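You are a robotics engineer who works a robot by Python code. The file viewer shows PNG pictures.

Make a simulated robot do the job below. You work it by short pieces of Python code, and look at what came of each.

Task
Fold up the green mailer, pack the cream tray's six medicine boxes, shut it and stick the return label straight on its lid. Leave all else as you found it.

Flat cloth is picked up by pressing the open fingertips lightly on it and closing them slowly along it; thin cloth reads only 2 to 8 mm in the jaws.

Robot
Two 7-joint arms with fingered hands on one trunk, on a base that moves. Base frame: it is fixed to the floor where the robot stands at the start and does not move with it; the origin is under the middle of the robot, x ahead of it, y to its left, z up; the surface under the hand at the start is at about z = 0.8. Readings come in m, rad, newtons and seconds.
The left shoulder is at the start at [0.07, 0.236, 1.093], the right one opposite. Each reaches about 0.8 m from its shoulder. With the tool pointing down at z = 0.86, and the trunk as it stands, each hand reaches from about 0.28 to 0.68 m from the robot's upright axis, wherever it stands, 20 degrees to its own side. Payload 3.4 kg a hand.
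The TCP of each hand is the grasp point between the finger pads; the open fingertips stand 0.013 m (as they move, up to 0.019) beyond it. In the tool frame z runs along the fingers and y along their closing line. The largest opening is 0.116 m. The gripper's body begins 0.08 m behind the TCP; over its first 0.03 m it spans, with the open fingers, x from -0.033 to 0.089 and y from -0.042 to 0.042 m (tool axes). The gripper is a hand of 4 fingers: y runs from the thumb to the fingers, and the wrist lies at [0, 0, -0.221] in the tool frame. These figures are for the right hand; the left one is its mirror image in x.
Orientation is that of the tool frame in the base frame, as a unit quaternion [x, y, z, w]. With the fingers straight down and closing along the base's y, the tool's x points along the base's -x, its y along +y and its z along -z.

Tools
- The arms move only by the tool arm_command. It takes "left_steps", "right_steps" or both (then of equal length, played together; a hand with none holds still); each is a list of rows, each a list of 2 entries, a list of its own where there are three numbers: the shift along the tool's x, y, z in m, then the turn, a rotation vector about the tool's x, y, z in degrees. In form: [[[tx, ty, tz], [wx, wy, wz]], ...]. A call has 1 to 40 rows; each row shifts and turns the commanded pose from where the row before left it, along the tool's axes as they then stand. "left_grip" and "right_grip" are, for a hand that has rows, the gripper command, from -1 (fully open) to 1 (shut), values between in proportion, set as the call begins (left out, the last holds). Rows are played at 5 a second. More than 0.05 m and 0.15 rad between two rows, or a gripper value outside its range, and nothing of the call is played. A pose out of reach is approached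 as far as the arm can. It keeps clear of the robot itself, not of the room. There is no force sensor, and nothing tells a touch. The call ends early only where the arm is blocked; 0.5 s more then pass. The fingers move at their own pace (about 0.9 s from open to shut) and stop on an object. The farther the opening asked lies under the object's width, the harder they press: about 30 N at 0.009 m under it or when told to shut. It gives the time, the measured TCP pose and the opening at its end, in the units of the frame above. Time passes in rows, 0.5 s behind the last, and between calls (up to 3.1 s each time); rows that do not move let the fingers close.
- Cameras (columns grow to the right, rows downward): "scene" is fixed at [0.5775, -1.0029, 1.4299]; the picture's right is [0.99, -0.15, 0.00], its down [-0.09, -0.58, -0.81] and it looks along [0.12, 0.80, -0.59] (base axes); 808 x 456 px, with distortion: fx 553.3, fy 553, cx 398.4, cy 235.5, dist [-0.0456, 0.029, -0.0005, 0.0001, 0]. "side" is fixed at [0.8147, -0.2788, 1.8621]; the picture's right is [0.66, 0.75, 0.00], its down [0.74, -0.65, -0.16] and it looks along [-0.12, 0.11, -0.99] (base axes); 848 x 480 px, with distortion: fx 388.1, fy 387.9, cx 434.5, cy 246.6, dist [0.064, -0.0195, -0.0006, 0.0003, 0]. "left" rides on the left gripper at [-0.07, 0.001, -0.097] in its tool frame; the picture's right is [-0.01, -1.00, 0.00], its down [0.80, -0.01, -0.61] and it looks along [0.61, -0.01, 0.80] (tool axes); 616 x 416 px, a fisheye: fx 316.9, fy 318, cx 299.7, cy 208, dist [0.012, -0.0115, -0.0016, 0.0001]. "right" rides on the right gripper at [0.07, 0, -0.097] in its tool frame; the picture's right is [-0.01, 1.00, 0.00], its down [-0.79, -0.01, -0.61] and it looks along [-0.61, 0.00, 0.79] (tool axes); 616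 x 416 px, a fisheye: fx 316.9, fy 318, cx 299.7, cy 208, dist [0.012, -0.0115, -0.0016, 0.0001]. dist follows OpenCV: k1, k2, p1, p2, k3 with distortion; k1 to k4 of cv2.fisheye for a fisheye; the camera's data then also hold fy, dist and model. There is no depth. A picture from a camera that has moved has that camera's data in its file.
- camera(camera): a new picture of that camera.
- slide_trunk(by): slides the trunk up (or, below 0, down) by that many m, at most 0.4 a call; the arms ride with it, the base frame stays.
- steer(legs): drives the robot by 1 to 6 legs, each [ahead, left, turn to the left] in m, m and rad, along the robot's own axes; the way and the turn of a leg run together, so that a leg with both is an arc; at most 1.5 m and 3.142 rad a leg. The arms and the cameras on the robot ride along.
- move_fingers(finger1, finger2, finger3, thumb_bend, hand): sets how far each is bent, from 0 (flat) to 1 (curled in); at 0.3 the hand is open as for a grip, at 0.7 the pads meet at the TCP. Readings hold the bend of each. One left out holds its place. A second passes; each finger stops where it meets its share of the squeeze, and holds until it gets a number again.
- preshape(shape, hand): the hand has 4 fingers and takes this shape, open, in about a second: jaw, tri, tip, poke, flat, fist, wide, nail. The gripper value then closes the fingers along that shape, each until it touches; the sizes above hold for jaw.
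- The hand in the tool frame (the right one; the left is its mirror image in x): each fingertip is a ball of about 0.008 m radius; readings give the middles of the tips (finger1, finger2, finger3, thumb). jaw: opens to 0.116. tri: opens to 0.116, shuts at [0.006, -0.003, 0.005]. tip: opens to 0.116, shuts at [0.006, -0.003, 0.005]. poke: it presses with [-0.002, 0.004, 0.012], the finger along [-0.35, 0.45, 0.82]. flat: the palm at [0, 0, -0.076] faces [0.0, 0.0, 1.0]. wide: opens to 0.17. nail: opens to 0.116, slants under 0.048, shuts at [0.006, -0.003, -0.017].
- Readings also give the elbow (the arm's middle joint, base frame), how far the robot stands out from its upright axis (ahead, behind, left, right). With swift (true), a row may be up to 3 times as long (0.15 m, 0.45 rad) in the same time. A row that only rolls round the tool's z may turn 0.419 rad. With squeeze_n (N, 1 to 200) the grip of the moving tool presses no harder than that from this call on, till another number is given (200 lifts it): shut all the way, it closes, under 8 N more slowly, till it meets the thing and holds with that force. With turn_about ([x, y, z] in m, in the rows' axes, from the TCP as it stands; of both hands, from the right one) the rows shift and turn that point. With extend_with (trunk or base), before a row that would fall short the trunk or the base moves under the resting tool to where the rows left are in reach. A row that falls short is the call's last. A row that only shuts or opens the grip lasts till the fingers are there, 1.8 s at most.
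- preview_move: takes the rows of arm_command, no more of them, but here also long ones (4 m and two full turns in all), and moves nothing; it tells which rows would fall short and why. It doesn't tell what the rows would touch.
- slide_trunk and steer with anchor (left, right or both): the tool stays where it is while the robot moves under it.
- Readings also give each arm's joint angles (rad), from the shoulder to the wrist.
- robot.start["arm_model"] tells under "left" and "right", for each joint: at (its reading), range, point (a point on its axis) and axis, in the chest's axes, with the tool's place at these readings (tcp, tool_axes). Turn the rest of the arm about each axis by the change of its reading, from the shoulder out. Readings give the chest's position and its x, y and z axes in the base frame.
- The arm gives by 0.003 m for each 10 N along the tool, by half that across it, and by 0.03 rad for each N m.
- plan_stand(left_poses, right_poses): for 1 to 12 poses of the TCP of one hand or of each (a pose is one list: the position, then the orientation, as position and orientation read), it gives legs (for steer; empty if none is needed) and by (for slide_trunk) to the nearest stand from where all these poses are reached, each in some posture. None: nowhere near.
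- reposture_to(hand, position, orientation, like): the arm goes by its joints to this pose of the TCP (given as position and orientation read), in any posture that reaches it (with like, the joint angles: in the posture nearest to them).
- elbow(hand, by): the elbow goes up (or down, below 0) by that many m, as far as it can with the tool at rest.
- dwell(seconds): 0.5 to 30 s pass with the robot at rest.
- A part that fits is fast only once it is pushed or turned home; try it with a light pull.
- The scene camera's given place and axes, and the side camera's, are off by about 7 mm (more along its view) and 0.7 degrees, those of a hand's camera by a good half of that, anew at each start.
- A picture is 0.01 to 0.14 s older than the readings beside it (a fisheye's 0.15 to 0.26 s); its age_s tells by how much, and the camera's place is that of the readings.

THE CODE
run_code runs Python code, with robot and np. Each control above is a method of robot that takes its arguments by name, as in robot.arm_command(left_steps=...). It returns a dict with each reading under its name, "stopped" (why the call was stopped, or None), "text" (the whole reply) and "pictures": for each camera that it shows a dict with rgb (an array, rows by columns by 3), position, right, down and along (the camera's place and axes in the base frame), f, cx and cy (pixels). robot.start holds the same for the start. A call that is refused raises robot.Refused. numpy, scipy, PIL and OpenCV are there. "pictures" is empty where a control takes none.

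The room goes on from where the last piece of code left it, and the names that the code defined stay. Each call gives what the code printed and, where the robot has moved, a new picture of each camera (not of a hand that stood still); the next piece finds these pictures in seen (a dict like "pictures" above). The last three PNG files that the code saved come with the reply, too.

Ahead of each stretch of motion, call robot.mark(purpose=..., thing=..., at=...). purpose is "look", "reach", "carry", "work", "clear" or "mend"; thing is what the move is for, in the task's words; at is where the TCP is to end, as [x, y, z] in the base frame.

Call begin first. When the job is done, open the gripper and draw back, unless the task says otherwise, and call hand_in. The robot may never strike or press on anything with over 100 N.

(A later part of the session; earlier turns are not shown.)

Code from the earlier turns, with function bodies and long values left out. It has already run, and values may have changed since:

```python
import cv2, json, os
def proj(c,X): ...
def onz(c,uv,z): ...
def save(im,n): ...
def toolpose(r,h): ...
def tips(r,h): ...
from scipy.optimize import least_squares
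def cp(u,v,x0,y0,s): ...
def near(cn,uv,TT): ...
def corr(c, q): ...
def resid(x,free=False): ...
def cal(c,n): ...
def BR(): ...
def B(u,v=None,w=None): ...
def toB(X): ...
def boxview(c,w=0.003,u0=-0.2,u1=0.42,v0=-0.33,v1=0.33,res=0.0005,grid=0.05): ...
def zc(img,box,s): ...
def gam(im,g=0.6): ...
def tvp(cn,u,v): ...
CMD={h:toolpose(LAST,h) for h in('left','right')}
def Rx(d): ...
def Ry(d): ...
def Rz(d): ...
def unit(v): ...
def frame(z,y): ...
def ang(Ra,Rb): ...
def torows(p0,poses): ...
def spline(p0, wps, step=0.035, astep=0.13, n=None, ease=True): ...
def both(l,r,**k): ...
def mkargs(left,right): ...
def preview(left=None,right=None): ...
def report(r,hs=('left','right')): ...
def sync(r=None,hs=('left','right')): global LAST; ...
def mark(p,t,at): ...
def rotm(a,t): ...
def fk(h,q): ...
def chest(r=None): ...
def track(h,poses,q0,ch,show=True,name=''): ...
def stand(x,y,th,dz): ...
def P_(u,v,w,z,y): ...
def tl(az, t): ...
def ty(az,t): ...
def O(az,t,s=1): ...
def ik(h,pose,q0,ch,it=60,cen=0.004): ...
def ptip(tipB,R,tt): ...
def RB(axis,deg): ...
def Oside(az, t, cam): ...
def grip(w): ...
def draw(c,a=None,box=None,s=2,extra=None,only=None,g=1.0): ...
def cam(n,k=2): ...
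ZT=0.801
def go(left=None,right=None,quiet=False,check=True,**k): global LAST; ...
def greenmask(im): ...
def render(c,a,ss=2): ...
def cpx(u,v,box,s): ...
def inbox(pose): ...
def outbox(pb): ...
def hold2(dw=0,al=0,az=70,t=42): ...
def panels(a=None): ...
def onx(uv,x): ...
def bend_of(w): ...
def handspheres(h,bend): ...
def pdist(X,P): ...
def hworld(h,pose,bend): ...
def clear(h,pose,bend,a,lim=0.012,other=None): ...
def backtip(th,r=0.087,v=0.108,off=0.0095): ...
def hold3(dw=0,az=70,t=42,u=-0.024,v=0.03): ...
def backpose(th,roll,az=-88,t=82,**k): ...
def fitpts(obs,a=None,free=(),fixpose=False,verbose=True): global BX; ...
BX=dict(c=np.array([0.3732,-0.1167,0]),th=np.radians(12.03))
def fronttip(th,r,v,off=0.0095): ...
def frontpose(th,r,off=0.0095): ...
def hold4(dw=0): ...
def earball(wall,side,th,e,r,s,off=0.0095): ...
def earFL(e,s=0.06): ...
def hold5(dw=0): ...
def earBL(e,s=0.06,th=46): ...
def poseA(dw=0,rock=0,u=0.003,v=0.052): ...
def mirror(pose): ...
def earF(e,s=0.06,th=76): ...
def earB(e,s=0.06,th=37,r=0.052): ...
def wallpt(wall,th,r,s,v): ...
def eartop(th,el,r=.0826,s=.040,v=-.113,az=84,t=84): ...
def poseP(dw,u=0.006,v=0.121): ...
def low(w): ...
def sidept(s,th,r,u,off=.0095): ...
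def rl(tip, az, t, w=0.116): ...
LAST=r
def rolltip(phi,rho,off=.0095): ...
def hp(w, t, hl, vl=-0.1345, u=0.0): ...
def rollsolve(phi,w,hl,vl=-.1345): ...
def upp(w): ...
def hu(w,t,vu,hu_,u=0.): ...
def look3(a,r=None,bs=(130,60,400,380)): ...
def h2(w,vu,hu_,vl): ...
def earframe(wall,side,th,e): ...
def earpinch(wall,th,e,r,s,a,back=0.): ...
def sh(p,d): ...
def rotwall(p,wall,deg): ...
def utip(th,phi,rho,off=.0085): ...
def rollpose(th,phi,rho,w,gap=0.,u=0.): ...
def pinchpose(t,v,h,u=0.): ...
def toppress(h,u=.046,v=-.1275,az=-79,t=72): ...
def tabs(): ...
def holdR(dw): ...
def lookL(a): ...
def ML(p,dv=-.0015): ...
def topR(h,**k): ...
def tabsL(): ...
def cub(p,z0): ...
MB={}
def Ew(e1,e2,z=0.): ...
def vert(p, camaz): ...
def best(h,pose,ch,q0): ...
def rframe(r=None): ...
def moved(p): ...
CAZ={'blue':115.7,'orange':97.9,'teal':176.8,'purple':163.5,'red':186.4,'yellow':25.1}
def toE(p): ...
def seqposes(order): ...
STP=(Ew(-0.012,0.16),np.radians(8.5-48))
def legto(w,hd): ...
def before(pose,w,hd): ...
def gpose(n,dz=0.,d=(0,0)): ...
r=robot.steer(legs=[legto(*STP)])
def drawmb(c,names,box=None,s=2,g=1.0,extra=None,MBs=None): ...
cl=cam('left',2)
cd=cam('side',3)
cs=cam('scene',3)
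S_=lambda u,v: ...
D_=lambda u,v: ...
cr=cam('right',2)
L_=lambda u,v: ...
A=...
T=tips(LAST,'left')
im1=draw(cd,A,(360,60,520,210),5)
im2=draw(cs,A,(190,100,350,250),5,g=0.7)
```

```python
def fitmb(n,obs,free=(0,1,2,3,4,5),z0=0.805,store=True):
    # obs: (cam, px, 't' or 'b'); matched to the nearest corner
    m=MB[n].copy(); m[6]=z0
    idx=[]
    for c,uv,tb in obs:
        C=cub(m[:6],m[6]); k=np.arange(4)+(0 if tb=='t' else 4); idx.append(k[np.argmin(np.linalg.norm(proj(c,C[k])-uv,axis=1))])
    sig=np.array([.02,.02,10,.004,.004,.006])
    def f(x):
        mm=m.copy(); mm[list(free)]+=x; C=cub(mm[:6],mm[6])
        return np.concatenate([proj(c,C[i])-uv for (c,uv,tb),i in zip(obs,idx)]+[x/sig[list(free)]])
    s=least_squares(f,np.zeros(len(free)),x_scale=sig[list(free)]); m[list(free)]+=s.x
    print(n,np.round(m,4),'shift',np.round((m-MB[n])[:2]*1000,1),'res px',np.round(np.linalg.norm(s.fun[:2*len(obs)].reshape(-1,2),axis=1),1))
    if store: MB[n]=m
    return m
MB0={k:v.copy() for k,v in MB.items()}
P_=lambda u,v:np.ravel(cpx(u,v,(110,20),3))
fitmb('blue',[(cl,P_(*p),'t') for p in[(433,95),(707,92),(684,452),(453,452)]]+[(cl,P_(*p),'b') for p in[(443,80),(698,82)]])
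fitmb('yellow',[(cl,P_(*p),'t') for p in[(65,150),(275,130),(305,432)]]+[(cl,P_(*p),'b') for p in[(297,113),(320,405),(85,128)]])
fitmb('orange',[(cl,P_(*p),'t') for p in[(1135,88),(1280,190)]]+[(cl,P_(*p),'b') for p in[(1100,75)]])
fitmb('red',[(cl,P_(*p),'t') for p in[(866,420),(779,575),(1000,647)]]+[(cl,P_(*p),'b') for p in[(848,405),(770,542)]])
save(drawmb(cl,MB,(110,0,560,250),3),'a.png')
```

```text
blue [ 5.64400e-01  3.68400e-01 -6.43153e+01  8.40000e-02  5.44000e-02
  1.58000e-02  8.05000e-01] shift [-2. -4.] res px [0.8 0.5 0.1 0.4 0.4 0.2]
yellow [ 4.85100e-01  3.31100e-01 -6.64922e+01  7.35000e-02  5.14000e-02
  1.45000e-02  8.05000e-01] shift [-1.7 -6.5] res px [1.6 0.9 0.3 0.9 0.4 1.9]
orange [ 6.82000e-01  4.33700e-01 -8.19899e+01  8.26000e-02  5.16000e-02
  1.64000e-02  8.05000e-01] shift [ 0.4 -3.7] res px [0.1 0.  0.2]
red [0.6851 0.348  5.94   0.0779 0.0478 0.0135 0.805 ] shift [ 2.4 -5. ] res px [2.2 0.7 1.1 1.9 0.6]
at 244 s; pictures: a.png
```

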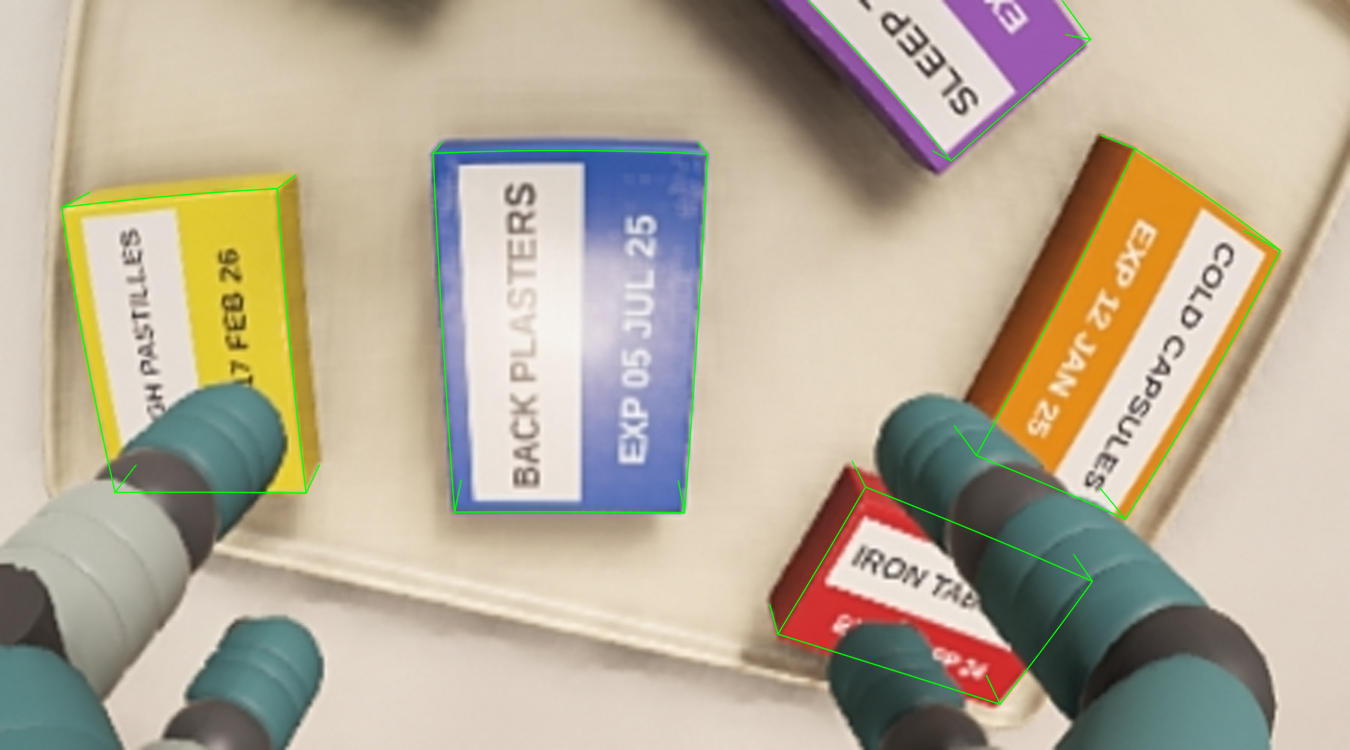

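```python
print(LAST['left_fingertips'],LAST['left_bend'])
for b in [0.3,0.4,0.44,0.5,0.55,0.6,0.7]:
    S,N=handspheres('left',b); i=np.argmax(S[:,2]+S[:,3]); print(b,np.round(S[i],4),N[i],'max |y|',np.round((np.abs(S[:,1])+S[:,3]).max(),3))
```

```text
[[-0.019, 0.0443, 0.0047], [0.0189, 0.0462, 0.0052], [0.0183, -0.0454, 0.0047], [-0.0179, -0.0446, 0.0044]] [0.44, 0.44, 0.44, 0.45]
0.3 [-0.019  0.066  0.005  0.008] f1.tip max |y| 0.074
0.4 [-0.019   0.0522  0.0046  0.008 ] f1.tip max |y| 0.069
0.44 [-0.019   0.0465  0.0045  0.008 ] f1.tip max |y| 0.069
0.5 [-0.019   0.0375  0.0046  0.008 ] f1.tip max |y| 0.064
0.55 [-0.019   0.03    0.0047  0.008 ] f1.tip max |y| 0.06
0.6 [-0.019   0.0225  0.0048  0.008 ] f1.tip max |y| 0.056
0.7 [-0.019   0.0075  0.005   0.008 ] f1.tip max |y| 0.048
at 244 s; pictures: none, as the robot has not moved
```

```python
ZG=0.8225
def gpose(n,dz=0.,d=(0,0)):
    m=MB[n]; az=CAZ[n]+((m[2]+(90 if n=='yellow' else 0)-CAZ[n]+90)%180-90); return vert([m[0]+d[0],m[1]+d[1],ZG+dz],az)
MAZ=np.degrees(BX['th'])+90
def azof(p): return np.degrees(np.arctan2(-p[1][1,0],-p[1][0,0]))
def vias(g,end):
    # from the grasp g up, round the wing, to the pose over the mailer
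    a0=azof(g); a1=azof(end); a0=a1+((a0-a1+180)%360-180); gb=toB(g[0]); v=np.array([0.0,0.20,0.128])
    W=[vert(g[0]+[0,0,0.045],a0)]
    if gb[0]>0.08:
        m=np.array([0.075,max(0.285,0.25*gb[1]+0.22),0.105]); W.append(vert(B(m),a0+0.5*(a1-a0)))
    W.append(vert(B(v),a0+0.85*(a1-a0))); return W
def chk(path,bend,h='left',lim=0.015,a=None):
    q=np.array(LAST[h+'_joint angles']); ch=chest(); worst=1
    for i,p in enumerate(path):
        s=clear(h,p,bend,a or A,lim)
        q,e,an,P=ik(h,p,q,ch,it=15); X=toB(np.linspace(P[3],P[5],8)); d=min(pdist(X,Q).min() for Q in panels(a or A).values())-0.045; worst=min(worst,d)
        if s: print(i,np.round(toB(p[0]),3),s)
    print('rows',len(path),'forearm clearance %.3f'%worst)
def take(n,end,d=(0,0),sq=8):
    g=gpose(n,0,d); mark('reach',n+' medicine box',g[0])
    go(left=spline(CMD['left'],[(g[0]+[0,0,0.035],g[1]),g],step=0.035),quiet=True)
    r=go(left=[g],left_grip=1,squeeze_n=sq,quiet=True); print('width',r['left_width'],'tips z',np.round(tips(r,'left')[:,2],4),r['left_bend'])
    if r['left_width']<0.035: raise RuntimeError('missed')
    mark('carry',n+' medicine box',end[0])
    return go(left=spline(g,vias(g,end)+[end],step=0.045))
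g=gpose('blue'); end=vert(B(0,-0.052,0.115),MAZ)
chk(spline(g,vias(g,end)+[end],step=0.045),0.52)
r=take('blue',end)
cl=cam('left',2); save(draw(cl,A,None,2,g=0.7,only=['base','F','B','iL','iR']),'a.png')
```

```text
rows 14 forearm clearance 0.057
width 0.0491 tips z [0.8178 0.8171 0.8169 0.8168] [0.52, 0.52, 0.53, 0.53]
left at [ 0.4551 -0.0299  0.9155] box [ 0.0042 -0.0502  0.1145] err mm [ 4.2  1.8 -0.5] deg 0.3 w 0.049 q [ 1.04  0.63 -1.03  1.66 -1.98  1.79  1.69]
at 251 s; pictures: scene, left, side, a.png
```

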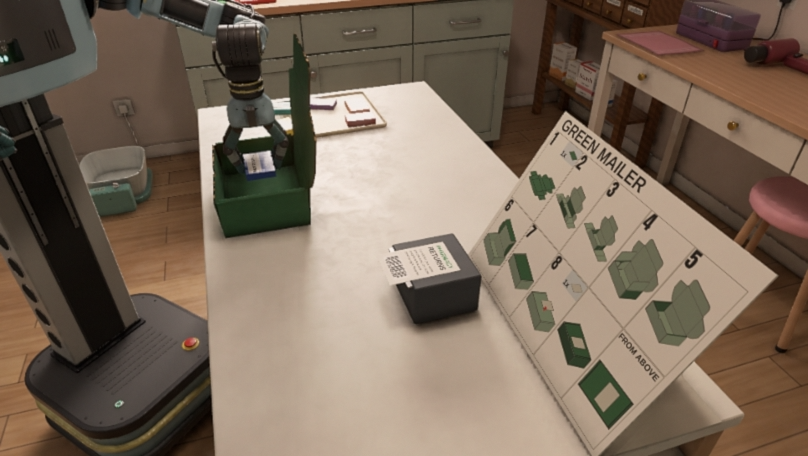

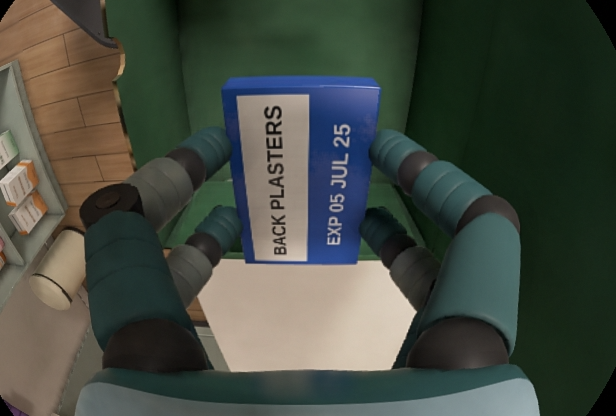

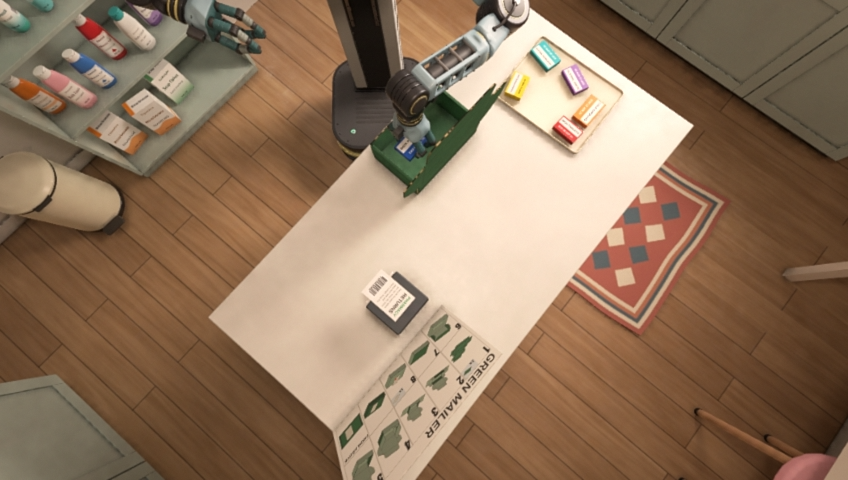

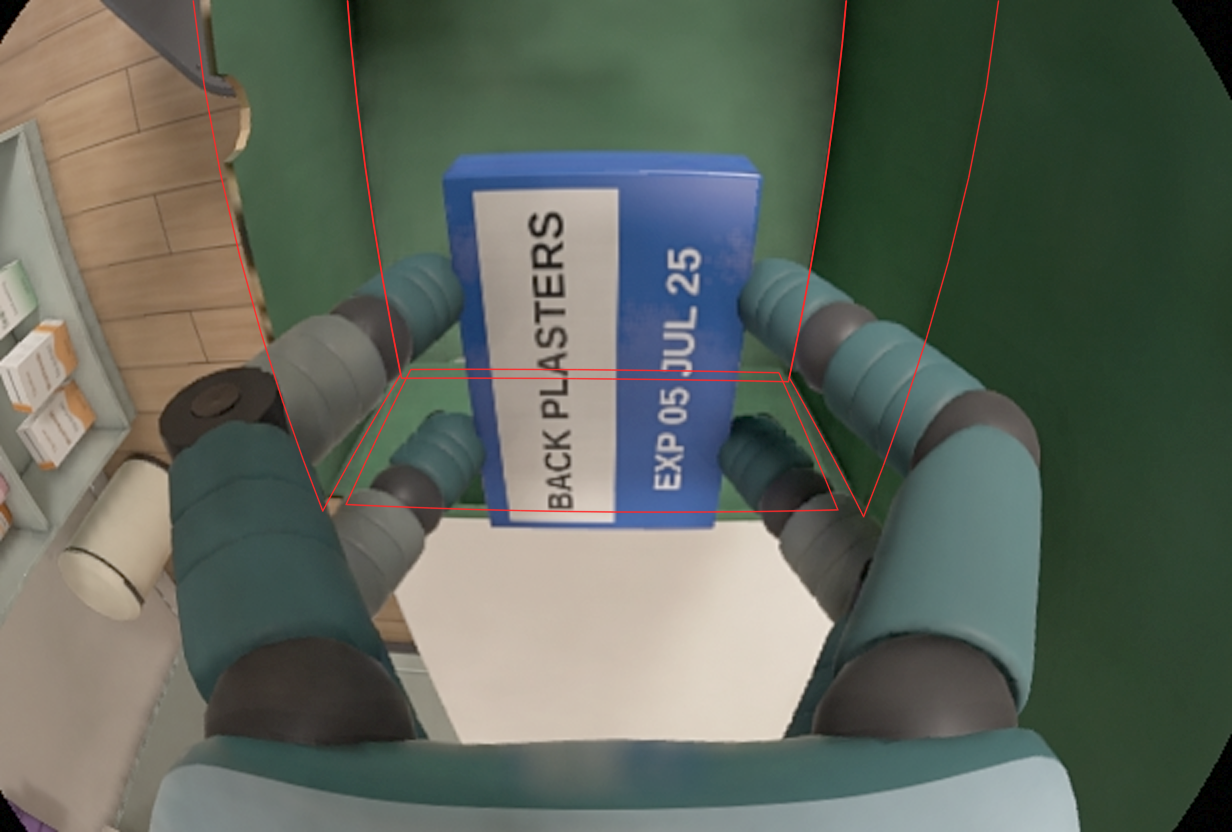

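```python
def perr(h='left'): return toolpose(LAST,h)[0]-CMD[h][0]
def put(n,uvh,wrel,nxt,wnext=None,dz=0.07):
    e=perr(); e[2]=0
    p=vert(B(uvh)-e,azof(CMD['left'])); mark('carry',n+' medicine box',B(uvh))
    r=go(left=spline(CMD['left'],[(np.r_[p[0][:2],0.5*(p[0][2]+CMD['left'][0][2])],p[1]),p],step=0.035),quiet=True); print('put at',np.round(toB(toolpose(r,'left')[0]),4),r['left_width'],'tips h',np.round(tips(r,'left')[:,2]-ZT,4))
    up=vert(np.r_[p[0][:2],ZT+0.105],azof(p))
    if nxt is None: 
        mark('clear',n+' medicine box',up[0]); return go(left=[p]+spline(p,[up],step=0.04),left_grip=grip(wrel),squeeze_n=200)
    hv=gpose(nxt,dz); W=vias(gpose(nxt),p)[1:][::-1]
    path=[p]+spline(p,[up]+W+[hv],step=0.045); chk(path,bend_of(wrel),lim=0.008)
    mark('reach',nxt+' medicine box',hv[0])
    return go(left=path,left_grip=grip(wrel),squeeze_n=200)
r=put('blue',(0,-0.050,0.0195),0.066,'orange')
cl=cam('left',2); cd=cam('side',2); save(drawmb(cl,MB),'a.png'); save(draw(cd,A,(360,60,520,210),5,only=['base']),'b.png')
```

```text
put at [-0.0013 -0.049   0.0194] 0.0487 tips h [0.0153 0.0148 0.0136 0.0155]
0 [-0.004 -0.052  0.019] base~f1.tip 5; base~f2.tip 5; table~f1.tip 7
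rows 21 forearm clearance 0.057
left at [0.6853 0.4338 0.8941] box [0.2924 0.3798 0.0931] err mm [ 3.3 -0.3  1.6] deg 0.2 w 0.0659 q [ 0.77  1.44 -0.88  0.98 -1.59  1.43  0.34]
at 259 s; pictures: scene, left, side, a.png, b.png
```

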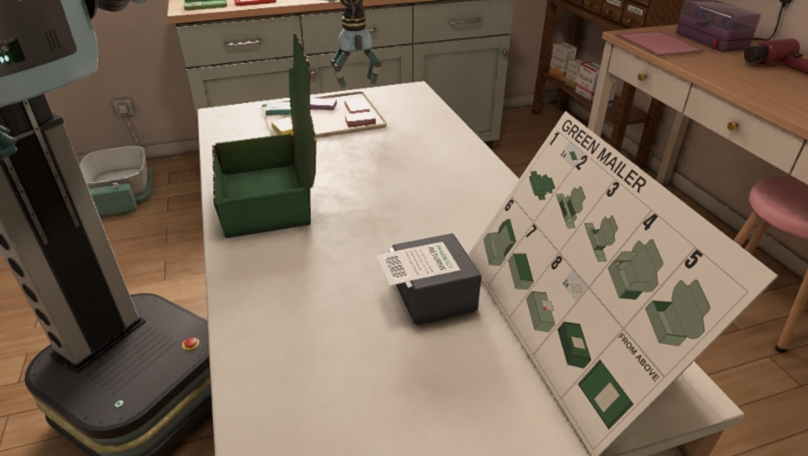

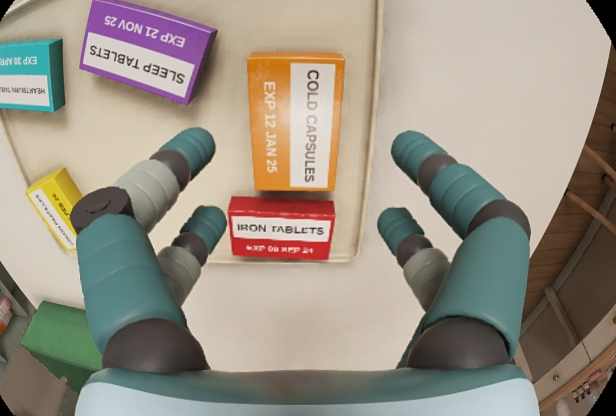

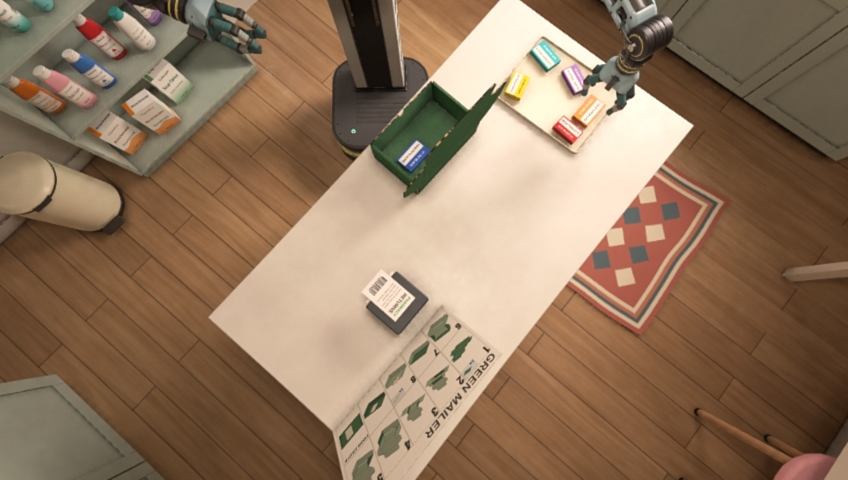

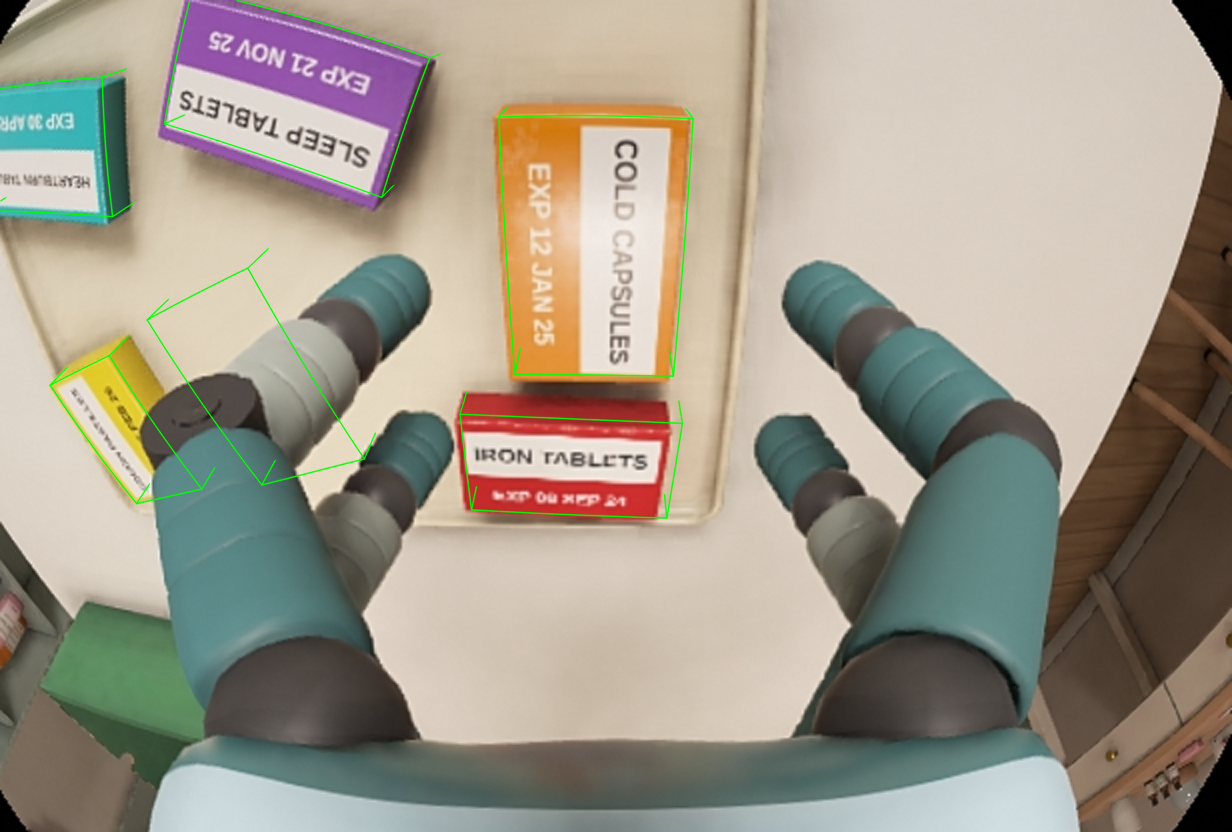

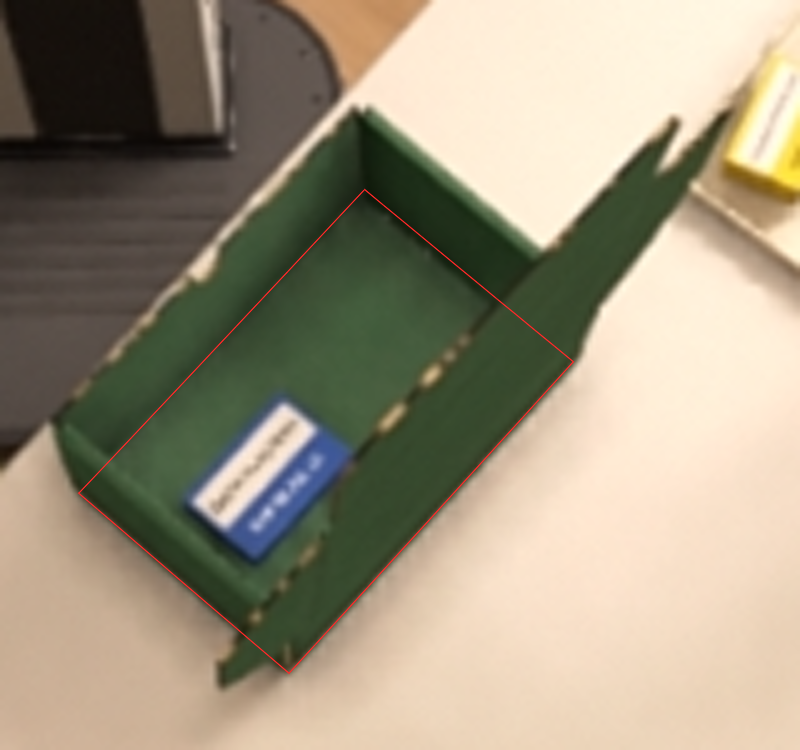

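```python
fitmb('orange',[(cl,L_(*p),'t') for p in[(494,118),(692,119),(670,381),(510,380)]]+[(cl,L_(*p),'b') for p in[(505,104),(682,106)]])
fitmb('red',[(cl,L_(*p),'t') for p in[(457,421),(671,429),(657,519),(465,512)]]+[(cl,L_(*p),'b') for p in[(464,393),(667,401)]])
fitmb('purple',[(cl,L_(*p),'t') for p in[(427,66),(376,209),(159,136),(186,4)]]+[(cl,L_(*p),'b') for p in[(436,62),(388,197)]])
rim=onz(cl,np.array([L_(752,100),L_(742,250),L_(728,380),L_(600,524),L_(450,522)]),0.811); 
for n in('orange','red'):
    m=MB[n]; print(n,np.round((rim-[m[0],m[1],0])@Rz(m[2])*1000)[:,:2].tolist())
cs2=cam('scene',3)
save(np.hstack([zc(cs['rgb'],(360,220,490,330),5),zc(cs2['rgb'],(360,220,490,330),5)]),'a.png')
save(zc(cl['rgb'],(200,30,400,280),4),'b.png')
```

```text
orange [ 6.81100e-01  4.34200e-01 -8.21702e+01  8.26000e-02  5.12000e-02
  2.06000e-02  8.05000e-01] shift [-0.9  0.4] res px [0.4 0.4 0.4 0.3 0.2 0.2]
red [0.6826 0.3482 5.8681 0.0749 0.0453 0.0164 0.805 ] shift [-2.6  0.2] res px [0.9 0.2 0.3 1.  0.2 0.2]
purple [ 5.83200e-01  4.71900e-01 -1.59403e+01  8.09000e-02  4.51000e-02
  1.17000e-02  8.05000e-01] shift [-1.9 -3.7] res px [1.4 1.  0.6 1.5 0.6 0.7]
orange [[-46.0, 45.0], [1.0, 46.0], [50.0, 48.0], [123.0, 4.0], [125.0, -60.0]]
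red [[50.0, 133.0], [54.0, 86.0], [57.0, 37.0], [16.0, -37.0], [-48.0, -41.0]]
at 259 s; pictures: a.png, b.png
```

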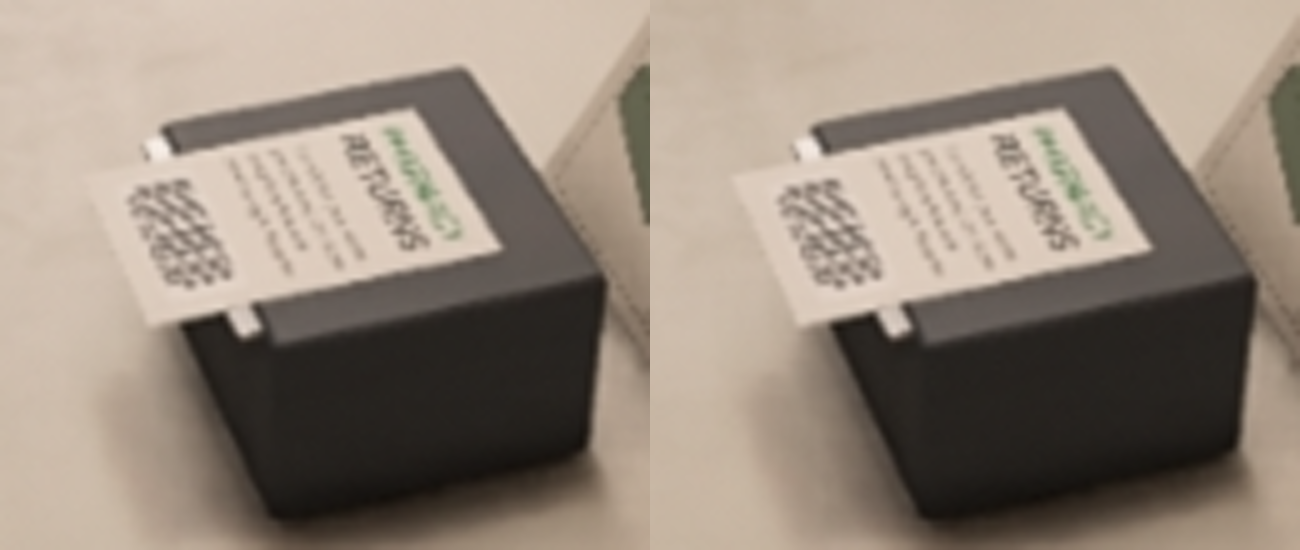

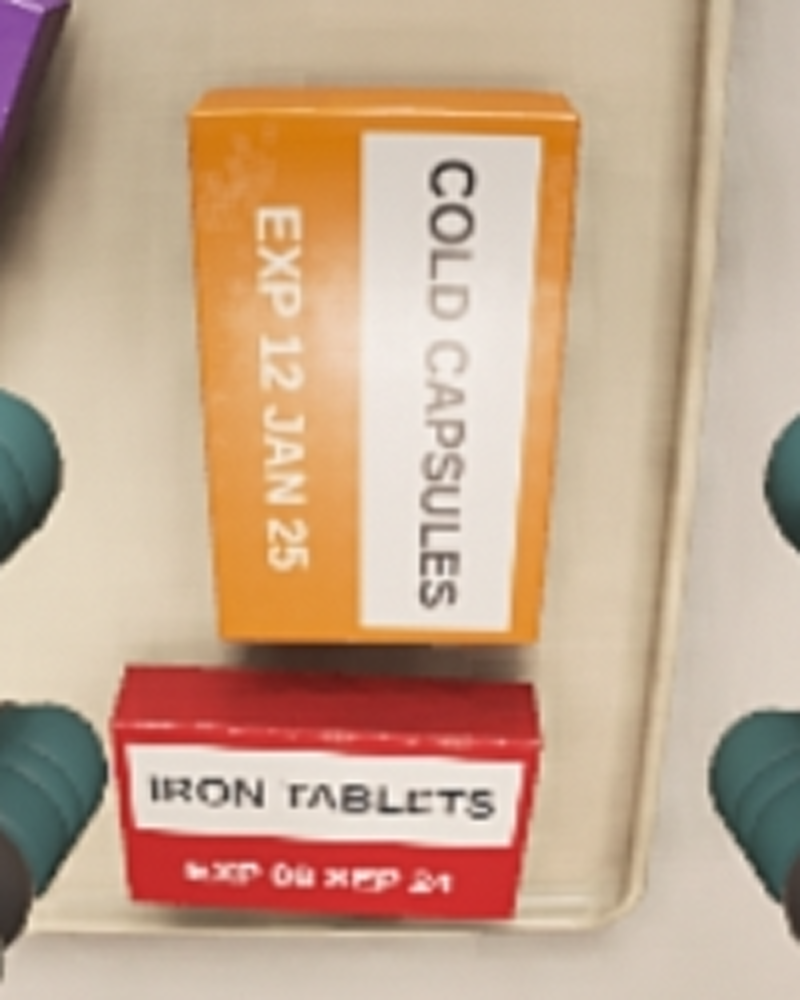

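```python
def take(n,end,d=(0,0),sq=8,dz=0.,wmin=0.035):
    e=perr(); g=gpose(n,dz,d); mark('reach',n+' medicine box',g[0]); g=(g[0]-e*[1,1,0.5],g[1])
    r=go(left=spline(CMD['left'],[(g[0]+[0,0,0.03],g[1]),g],step=0.035),quiet=True); print('at',np.round(toolpose(r,'left')[0],4),r['left_width'],'tips z',np.round(tips(r,'left')[:,2],4))
    r=go(left=[g],left_grip=1,squeeze_n=sq,quiet=True); print('width',r['left_width'],'tips z',np.round(tips(r,'left')[:,2],4),r['left_bend'])
    if r['left_width']<wmin: raise RuntimeError('missed')
    mark('carry',n+' medicine box',end[0])
    path=spline(g,vias(g,end)+[end],step=0.045); chk(path,bend_of(r['left_width']),lim=0.01)
    return go(left=path)
r=take('orange',vert(B(-0.003,0.049,0.112),MAZ),d=(-0.0018,-0.0003))
cl=cam('left',2); save(draw(cl,A,None,2,g=0.7,only=['base','F','B','iL','iR']),'a.png')
```

```text
at [0.679  0.4363 0.8209] 0.0658 tips z [0.8173 0.8168 0.8158 0.8161]
width 0.047 tips z [0.8165 0.8167 0.8153 0.8169] [0.53, 0.54, 0.54, 0.54]
rows 17 forearm clearance 0.067
left at [0.4383 0.0707 0.9133] box [0.0005 0.0517 0.1123] err mm [3.5 2.7 0.3] deg 0.2 w 0.0465 q [ 0.81  0.97 -0.88  2.04 -1.92  1.77  1.71]
at 266 s; pictures: scene, left, side, a.png
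```

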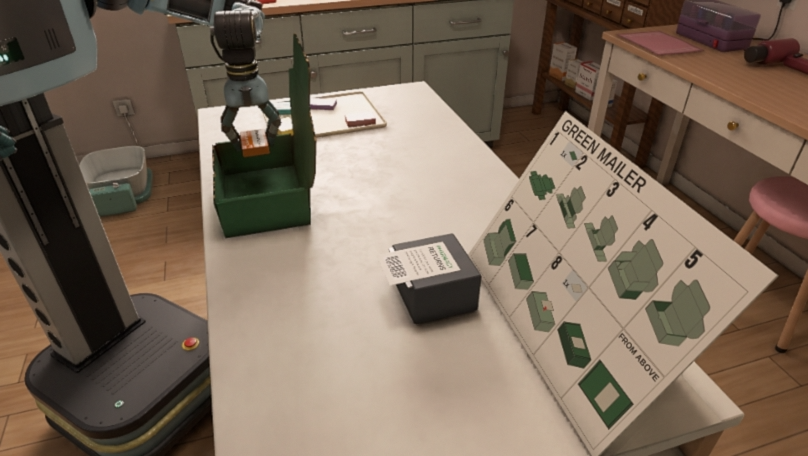

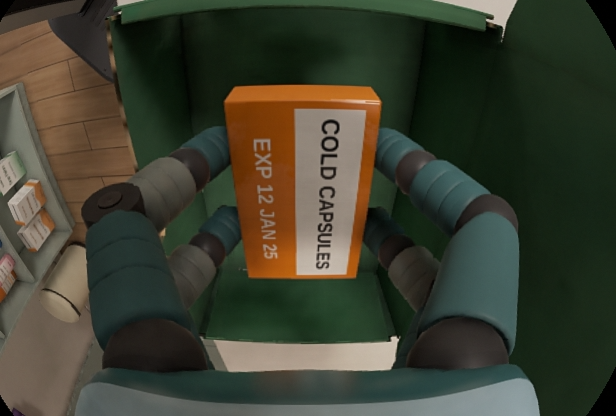

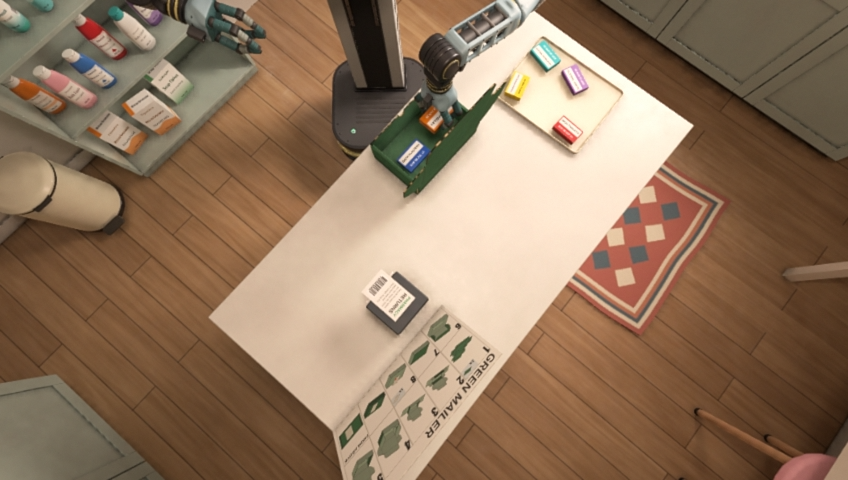

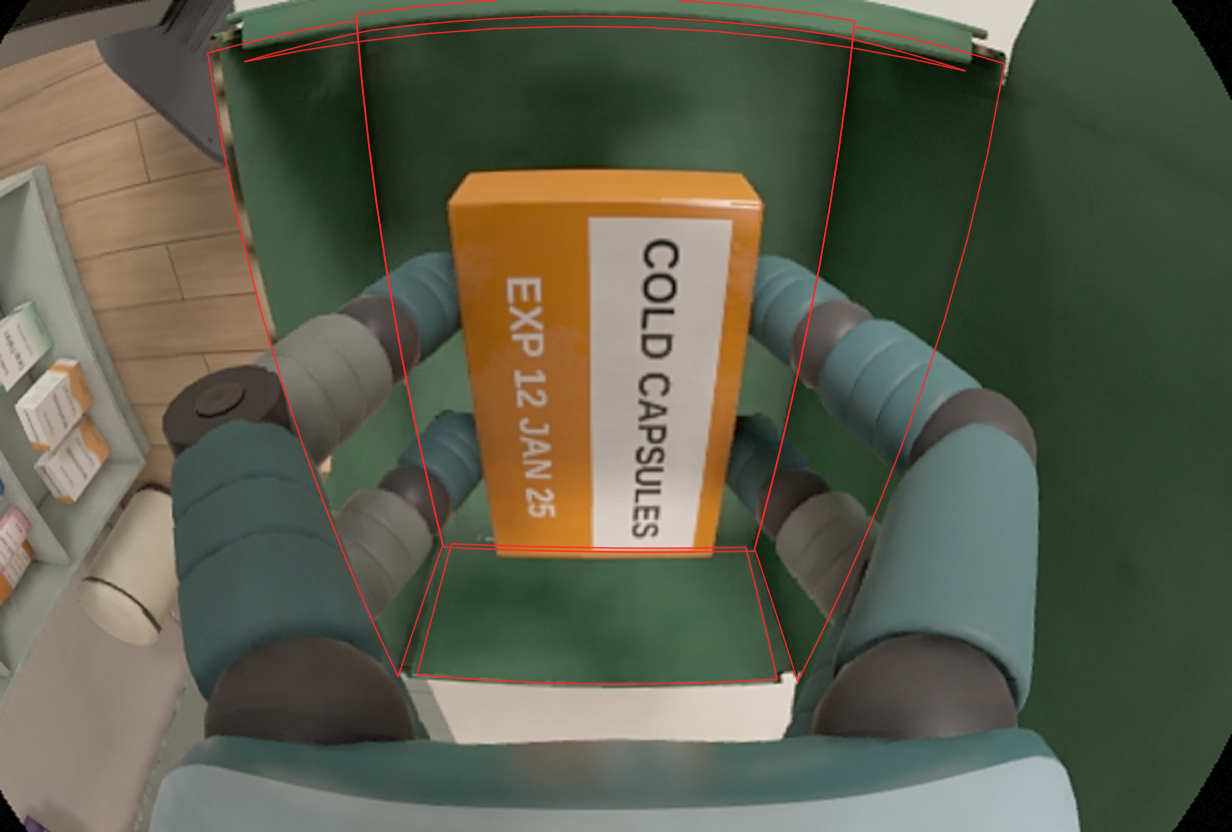

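```python
MB['teal'][:2]+=[-0.002,-0.0037]
r=put('orange',(0,0.053,0.0187),0.064,'teal')
cl=cam('left',2); save(drawmb(cl,['teal','purple','yellow','red']),'a.png')
```

```text
put at [0.0002 0.0509 0.0181] 0.046 tips h [0.0135 0.0131 0.0141 0.0141]
0 [-0.004  0.05   0.019] base~f1.tip 4; base~f2.tip 4; table~f1.tip 6
rows 20 forearm clearance 0.061
left at [0.4754 0.46   0.8921] box [0.0877 0.433  0.0911] err mm [ 3.2  1.9 -0.4] deg 0.3 w 0.0636 q [ 0.62  2.25 -1.37  2.03 -1.24  0.82  1.91]
at 274 s; pictures: scene, left, side, a.png
```

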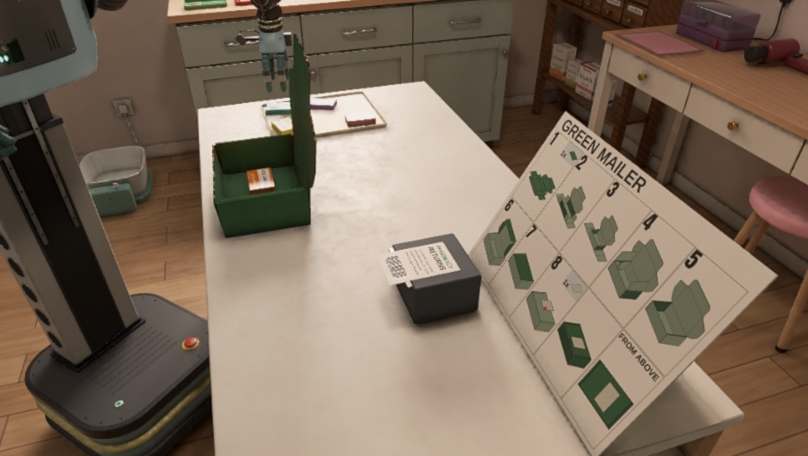

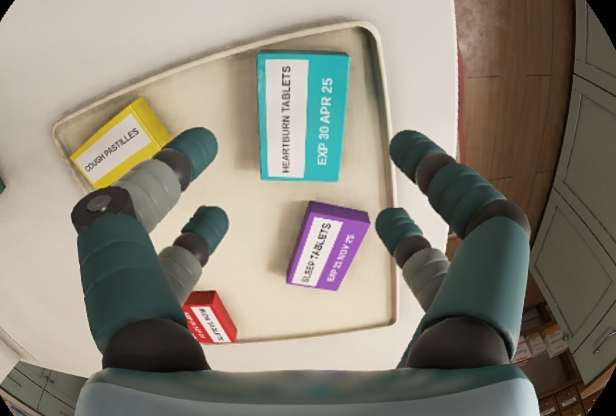

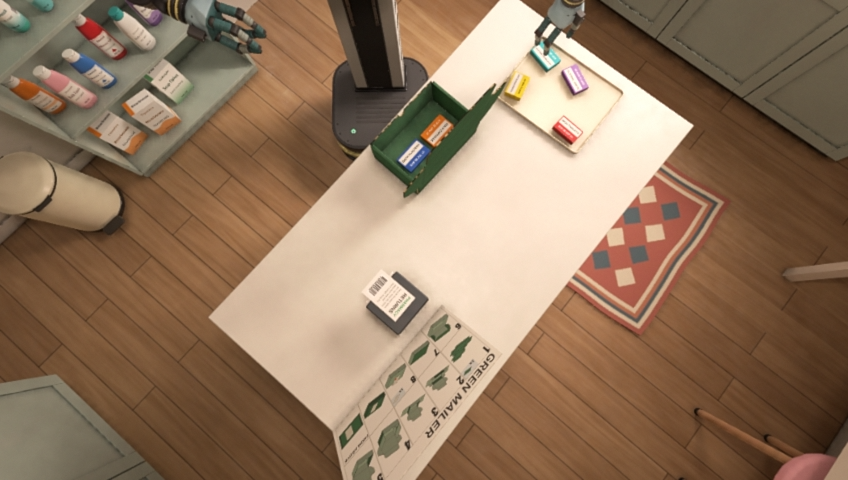

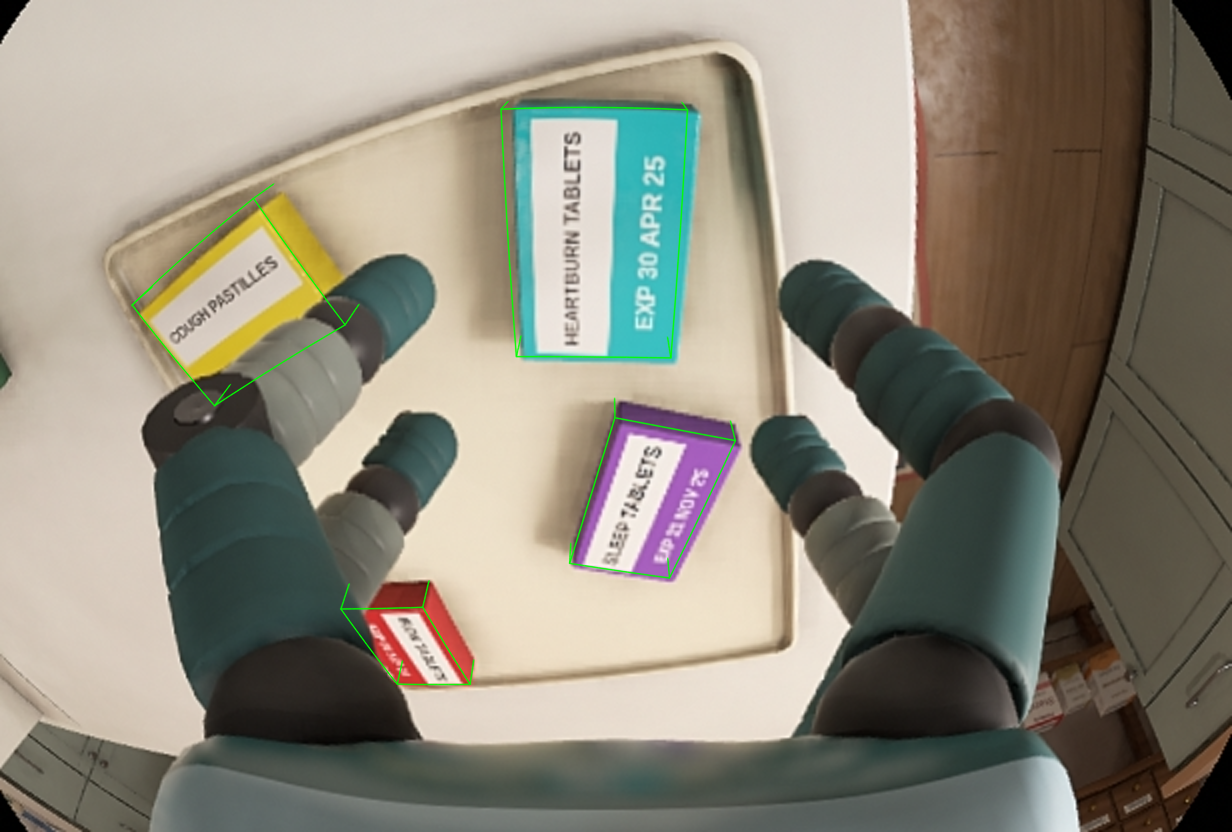

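```python
fitmb('teal',[(cl,L_(*p),'t') for p in[(512,106),(699,111),(675,363),(520,359)]]+[(cl,L_(*p),'b') for p in[(520,100),(690,104)]])
rim=onz(cl,np.array([L_(756,120),L_(772,220),L_(779,320)]),0.812); m=MB['teal']; print(np.round((rim-[m[0],m[1],0])@Rz(m[2])*1000)[:,:2].tolist())
cl_teal=cl
fitmb('yellow',[(cl,L_(*p),'t') for p in[(137,313),(259,211)]]+[(cl,L_(*p),'b') for p in[(283,194)]],free=(0,1,2),store=False)
fitmb('purple',[(cl,L_(*p),'t') for p in[(616,421),(741,444),(672,582),(571,567)]]+[(cl,L_(*p),'b') for p in[(619,401),(736,424)]],store=False)
r=take('teal',vert(B(-0.004,-0.052,0.112),MAZ),d=(0,-0.0015))
cl=cam('left',2); save(draw(cl,A,None,2,g=0.7,only=['base']),'a.png')
```

```text
teal [ 0.473   0.46   -4.3798  0.08    0.0496  0.0146  0.805 ] shift [0.5 2.3] res px [0.4 0.7 0.3 0.5 0.9 0.7]
[[-38.0, 43.0], [-8.0, 51.0], [27.0, 59.0]]
yellow [ 4.8930e-01  3.3240e-01 -6.7125e+01  7.3500e-02  5.1400e-02  1.4500e-02
  8.0500e-01] shift [4.1 1.3] res px [0.3 1.  1.3]
purple [ 5.85500e-01  4.73400e-01 -1.61431e+01  8.23000e-02  4.63000e-02
  1.18000e-02  8.05000e-01] shift [2.3 1.4] res px [1.  0.2 0.3 0.1 0.8 0.2]
at [0.4722 0.4575 0.8202] 0.0636 tips z [0.8159 0.815  0.8151 0.8164]
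width 0.0457 tips z [0.8184 0.8183 0.8173 0.8175] [0.54, 0.54, 0.55, 0.54]
rows 18 forearm clearance 0.058
left at [ 0.4514 -0.0297  0.9134] box [ 0.0005 -0.0495  0.1124] err mm [4.5 2.5 0.4] deg 0.3 w 0.045 q [ 1.02  0.62 -1.01  1.67 -2.    1.8   1.69]
at 281 s; pictures: scene, left, side, a.png
```

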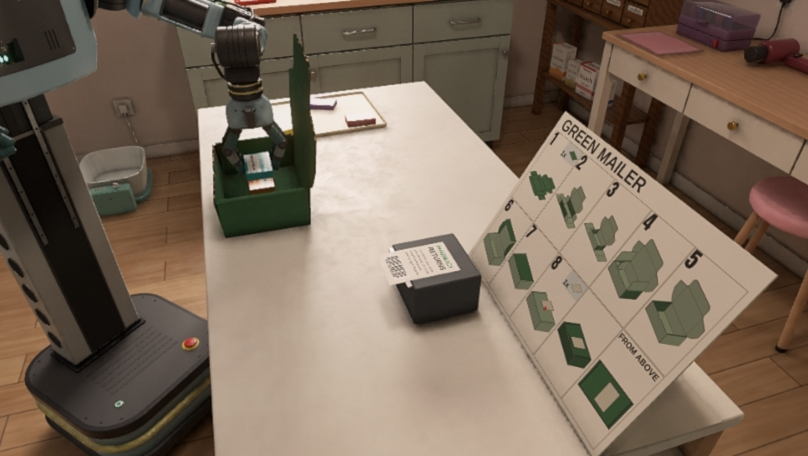

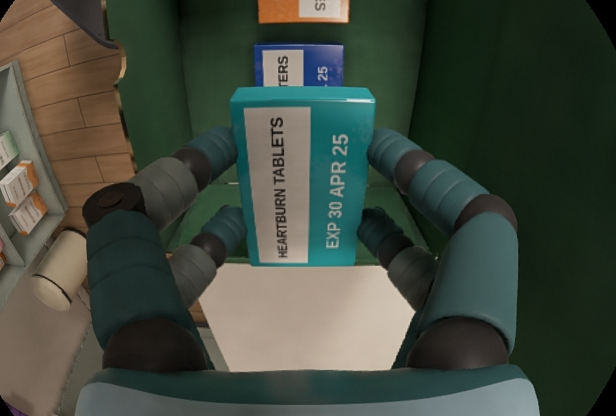

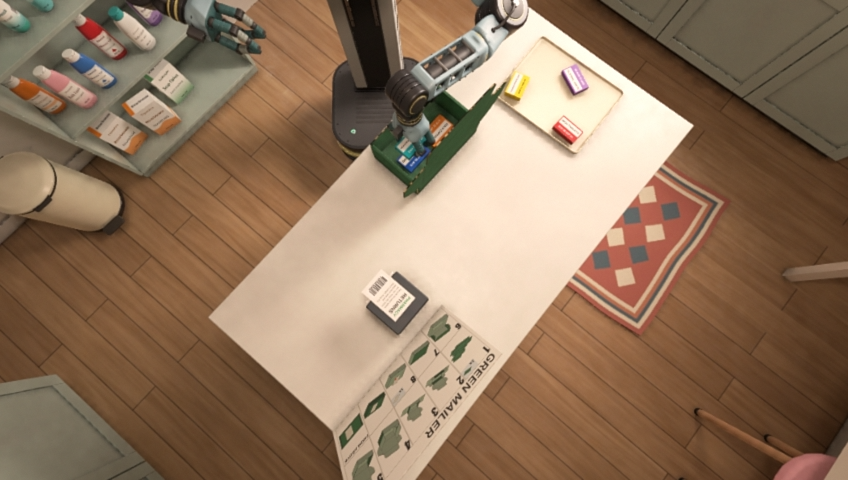

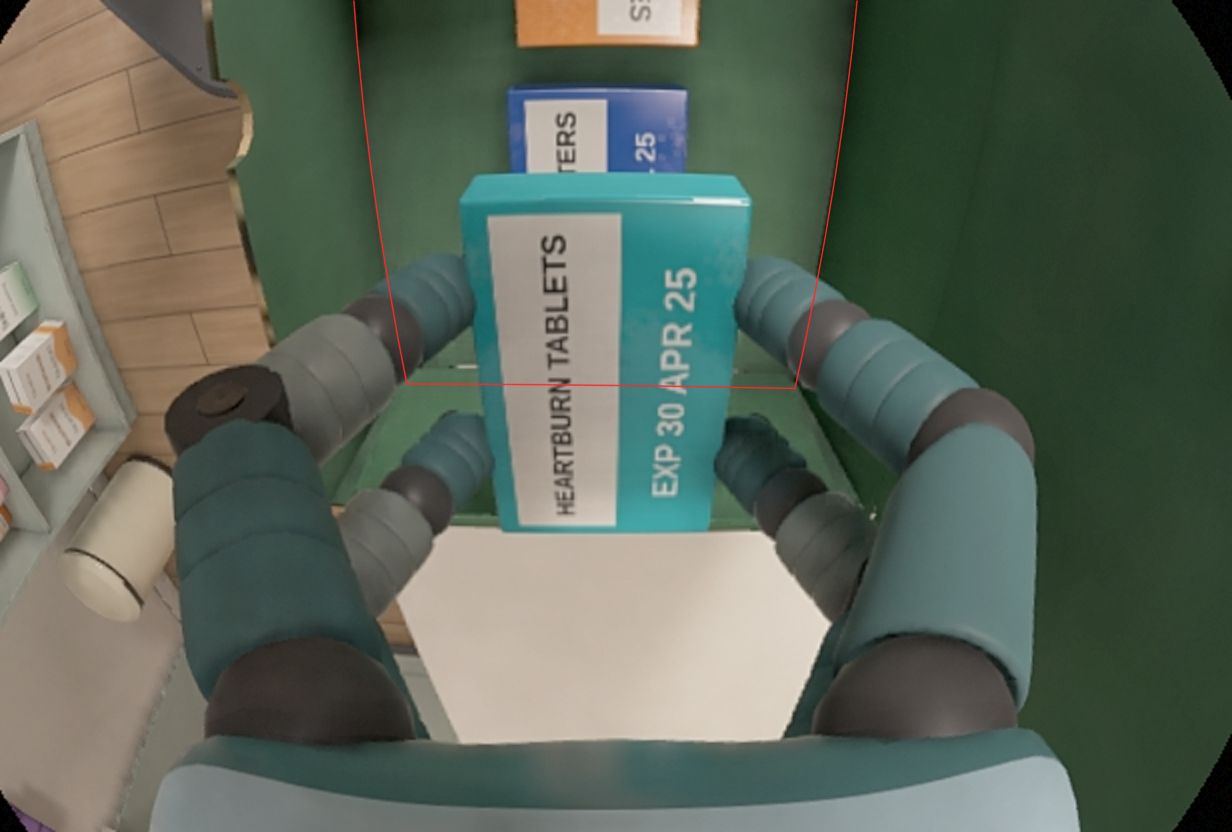

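```python
MB['purple'][:2]=[0.5845,0.473]
r=put('teal',(-0.001,-0.049,0.0325),0.063,'purple')
cl=cam('left',2); save(drawmb(cl,['purple','yellow','red']),'a.png')
```

```text
put at [-0.0011 -0.0494  0.0321] 0.0448 tips h [0.0287 0.0288 0.0278 0.0278]
rows 21 forearm clearance 0.057
left at [0.5873 0.4759 0.8916] box [0.2007 0.4342 0.0906] err mm [ 3.2  2.5 -0.9] deg 0.3 w 0.0624 q [ 0.65  1.91 -1.21  1.52 -1.23  1.07  1.55]
at 289 s; pictures: scene, left, side, a.png
```

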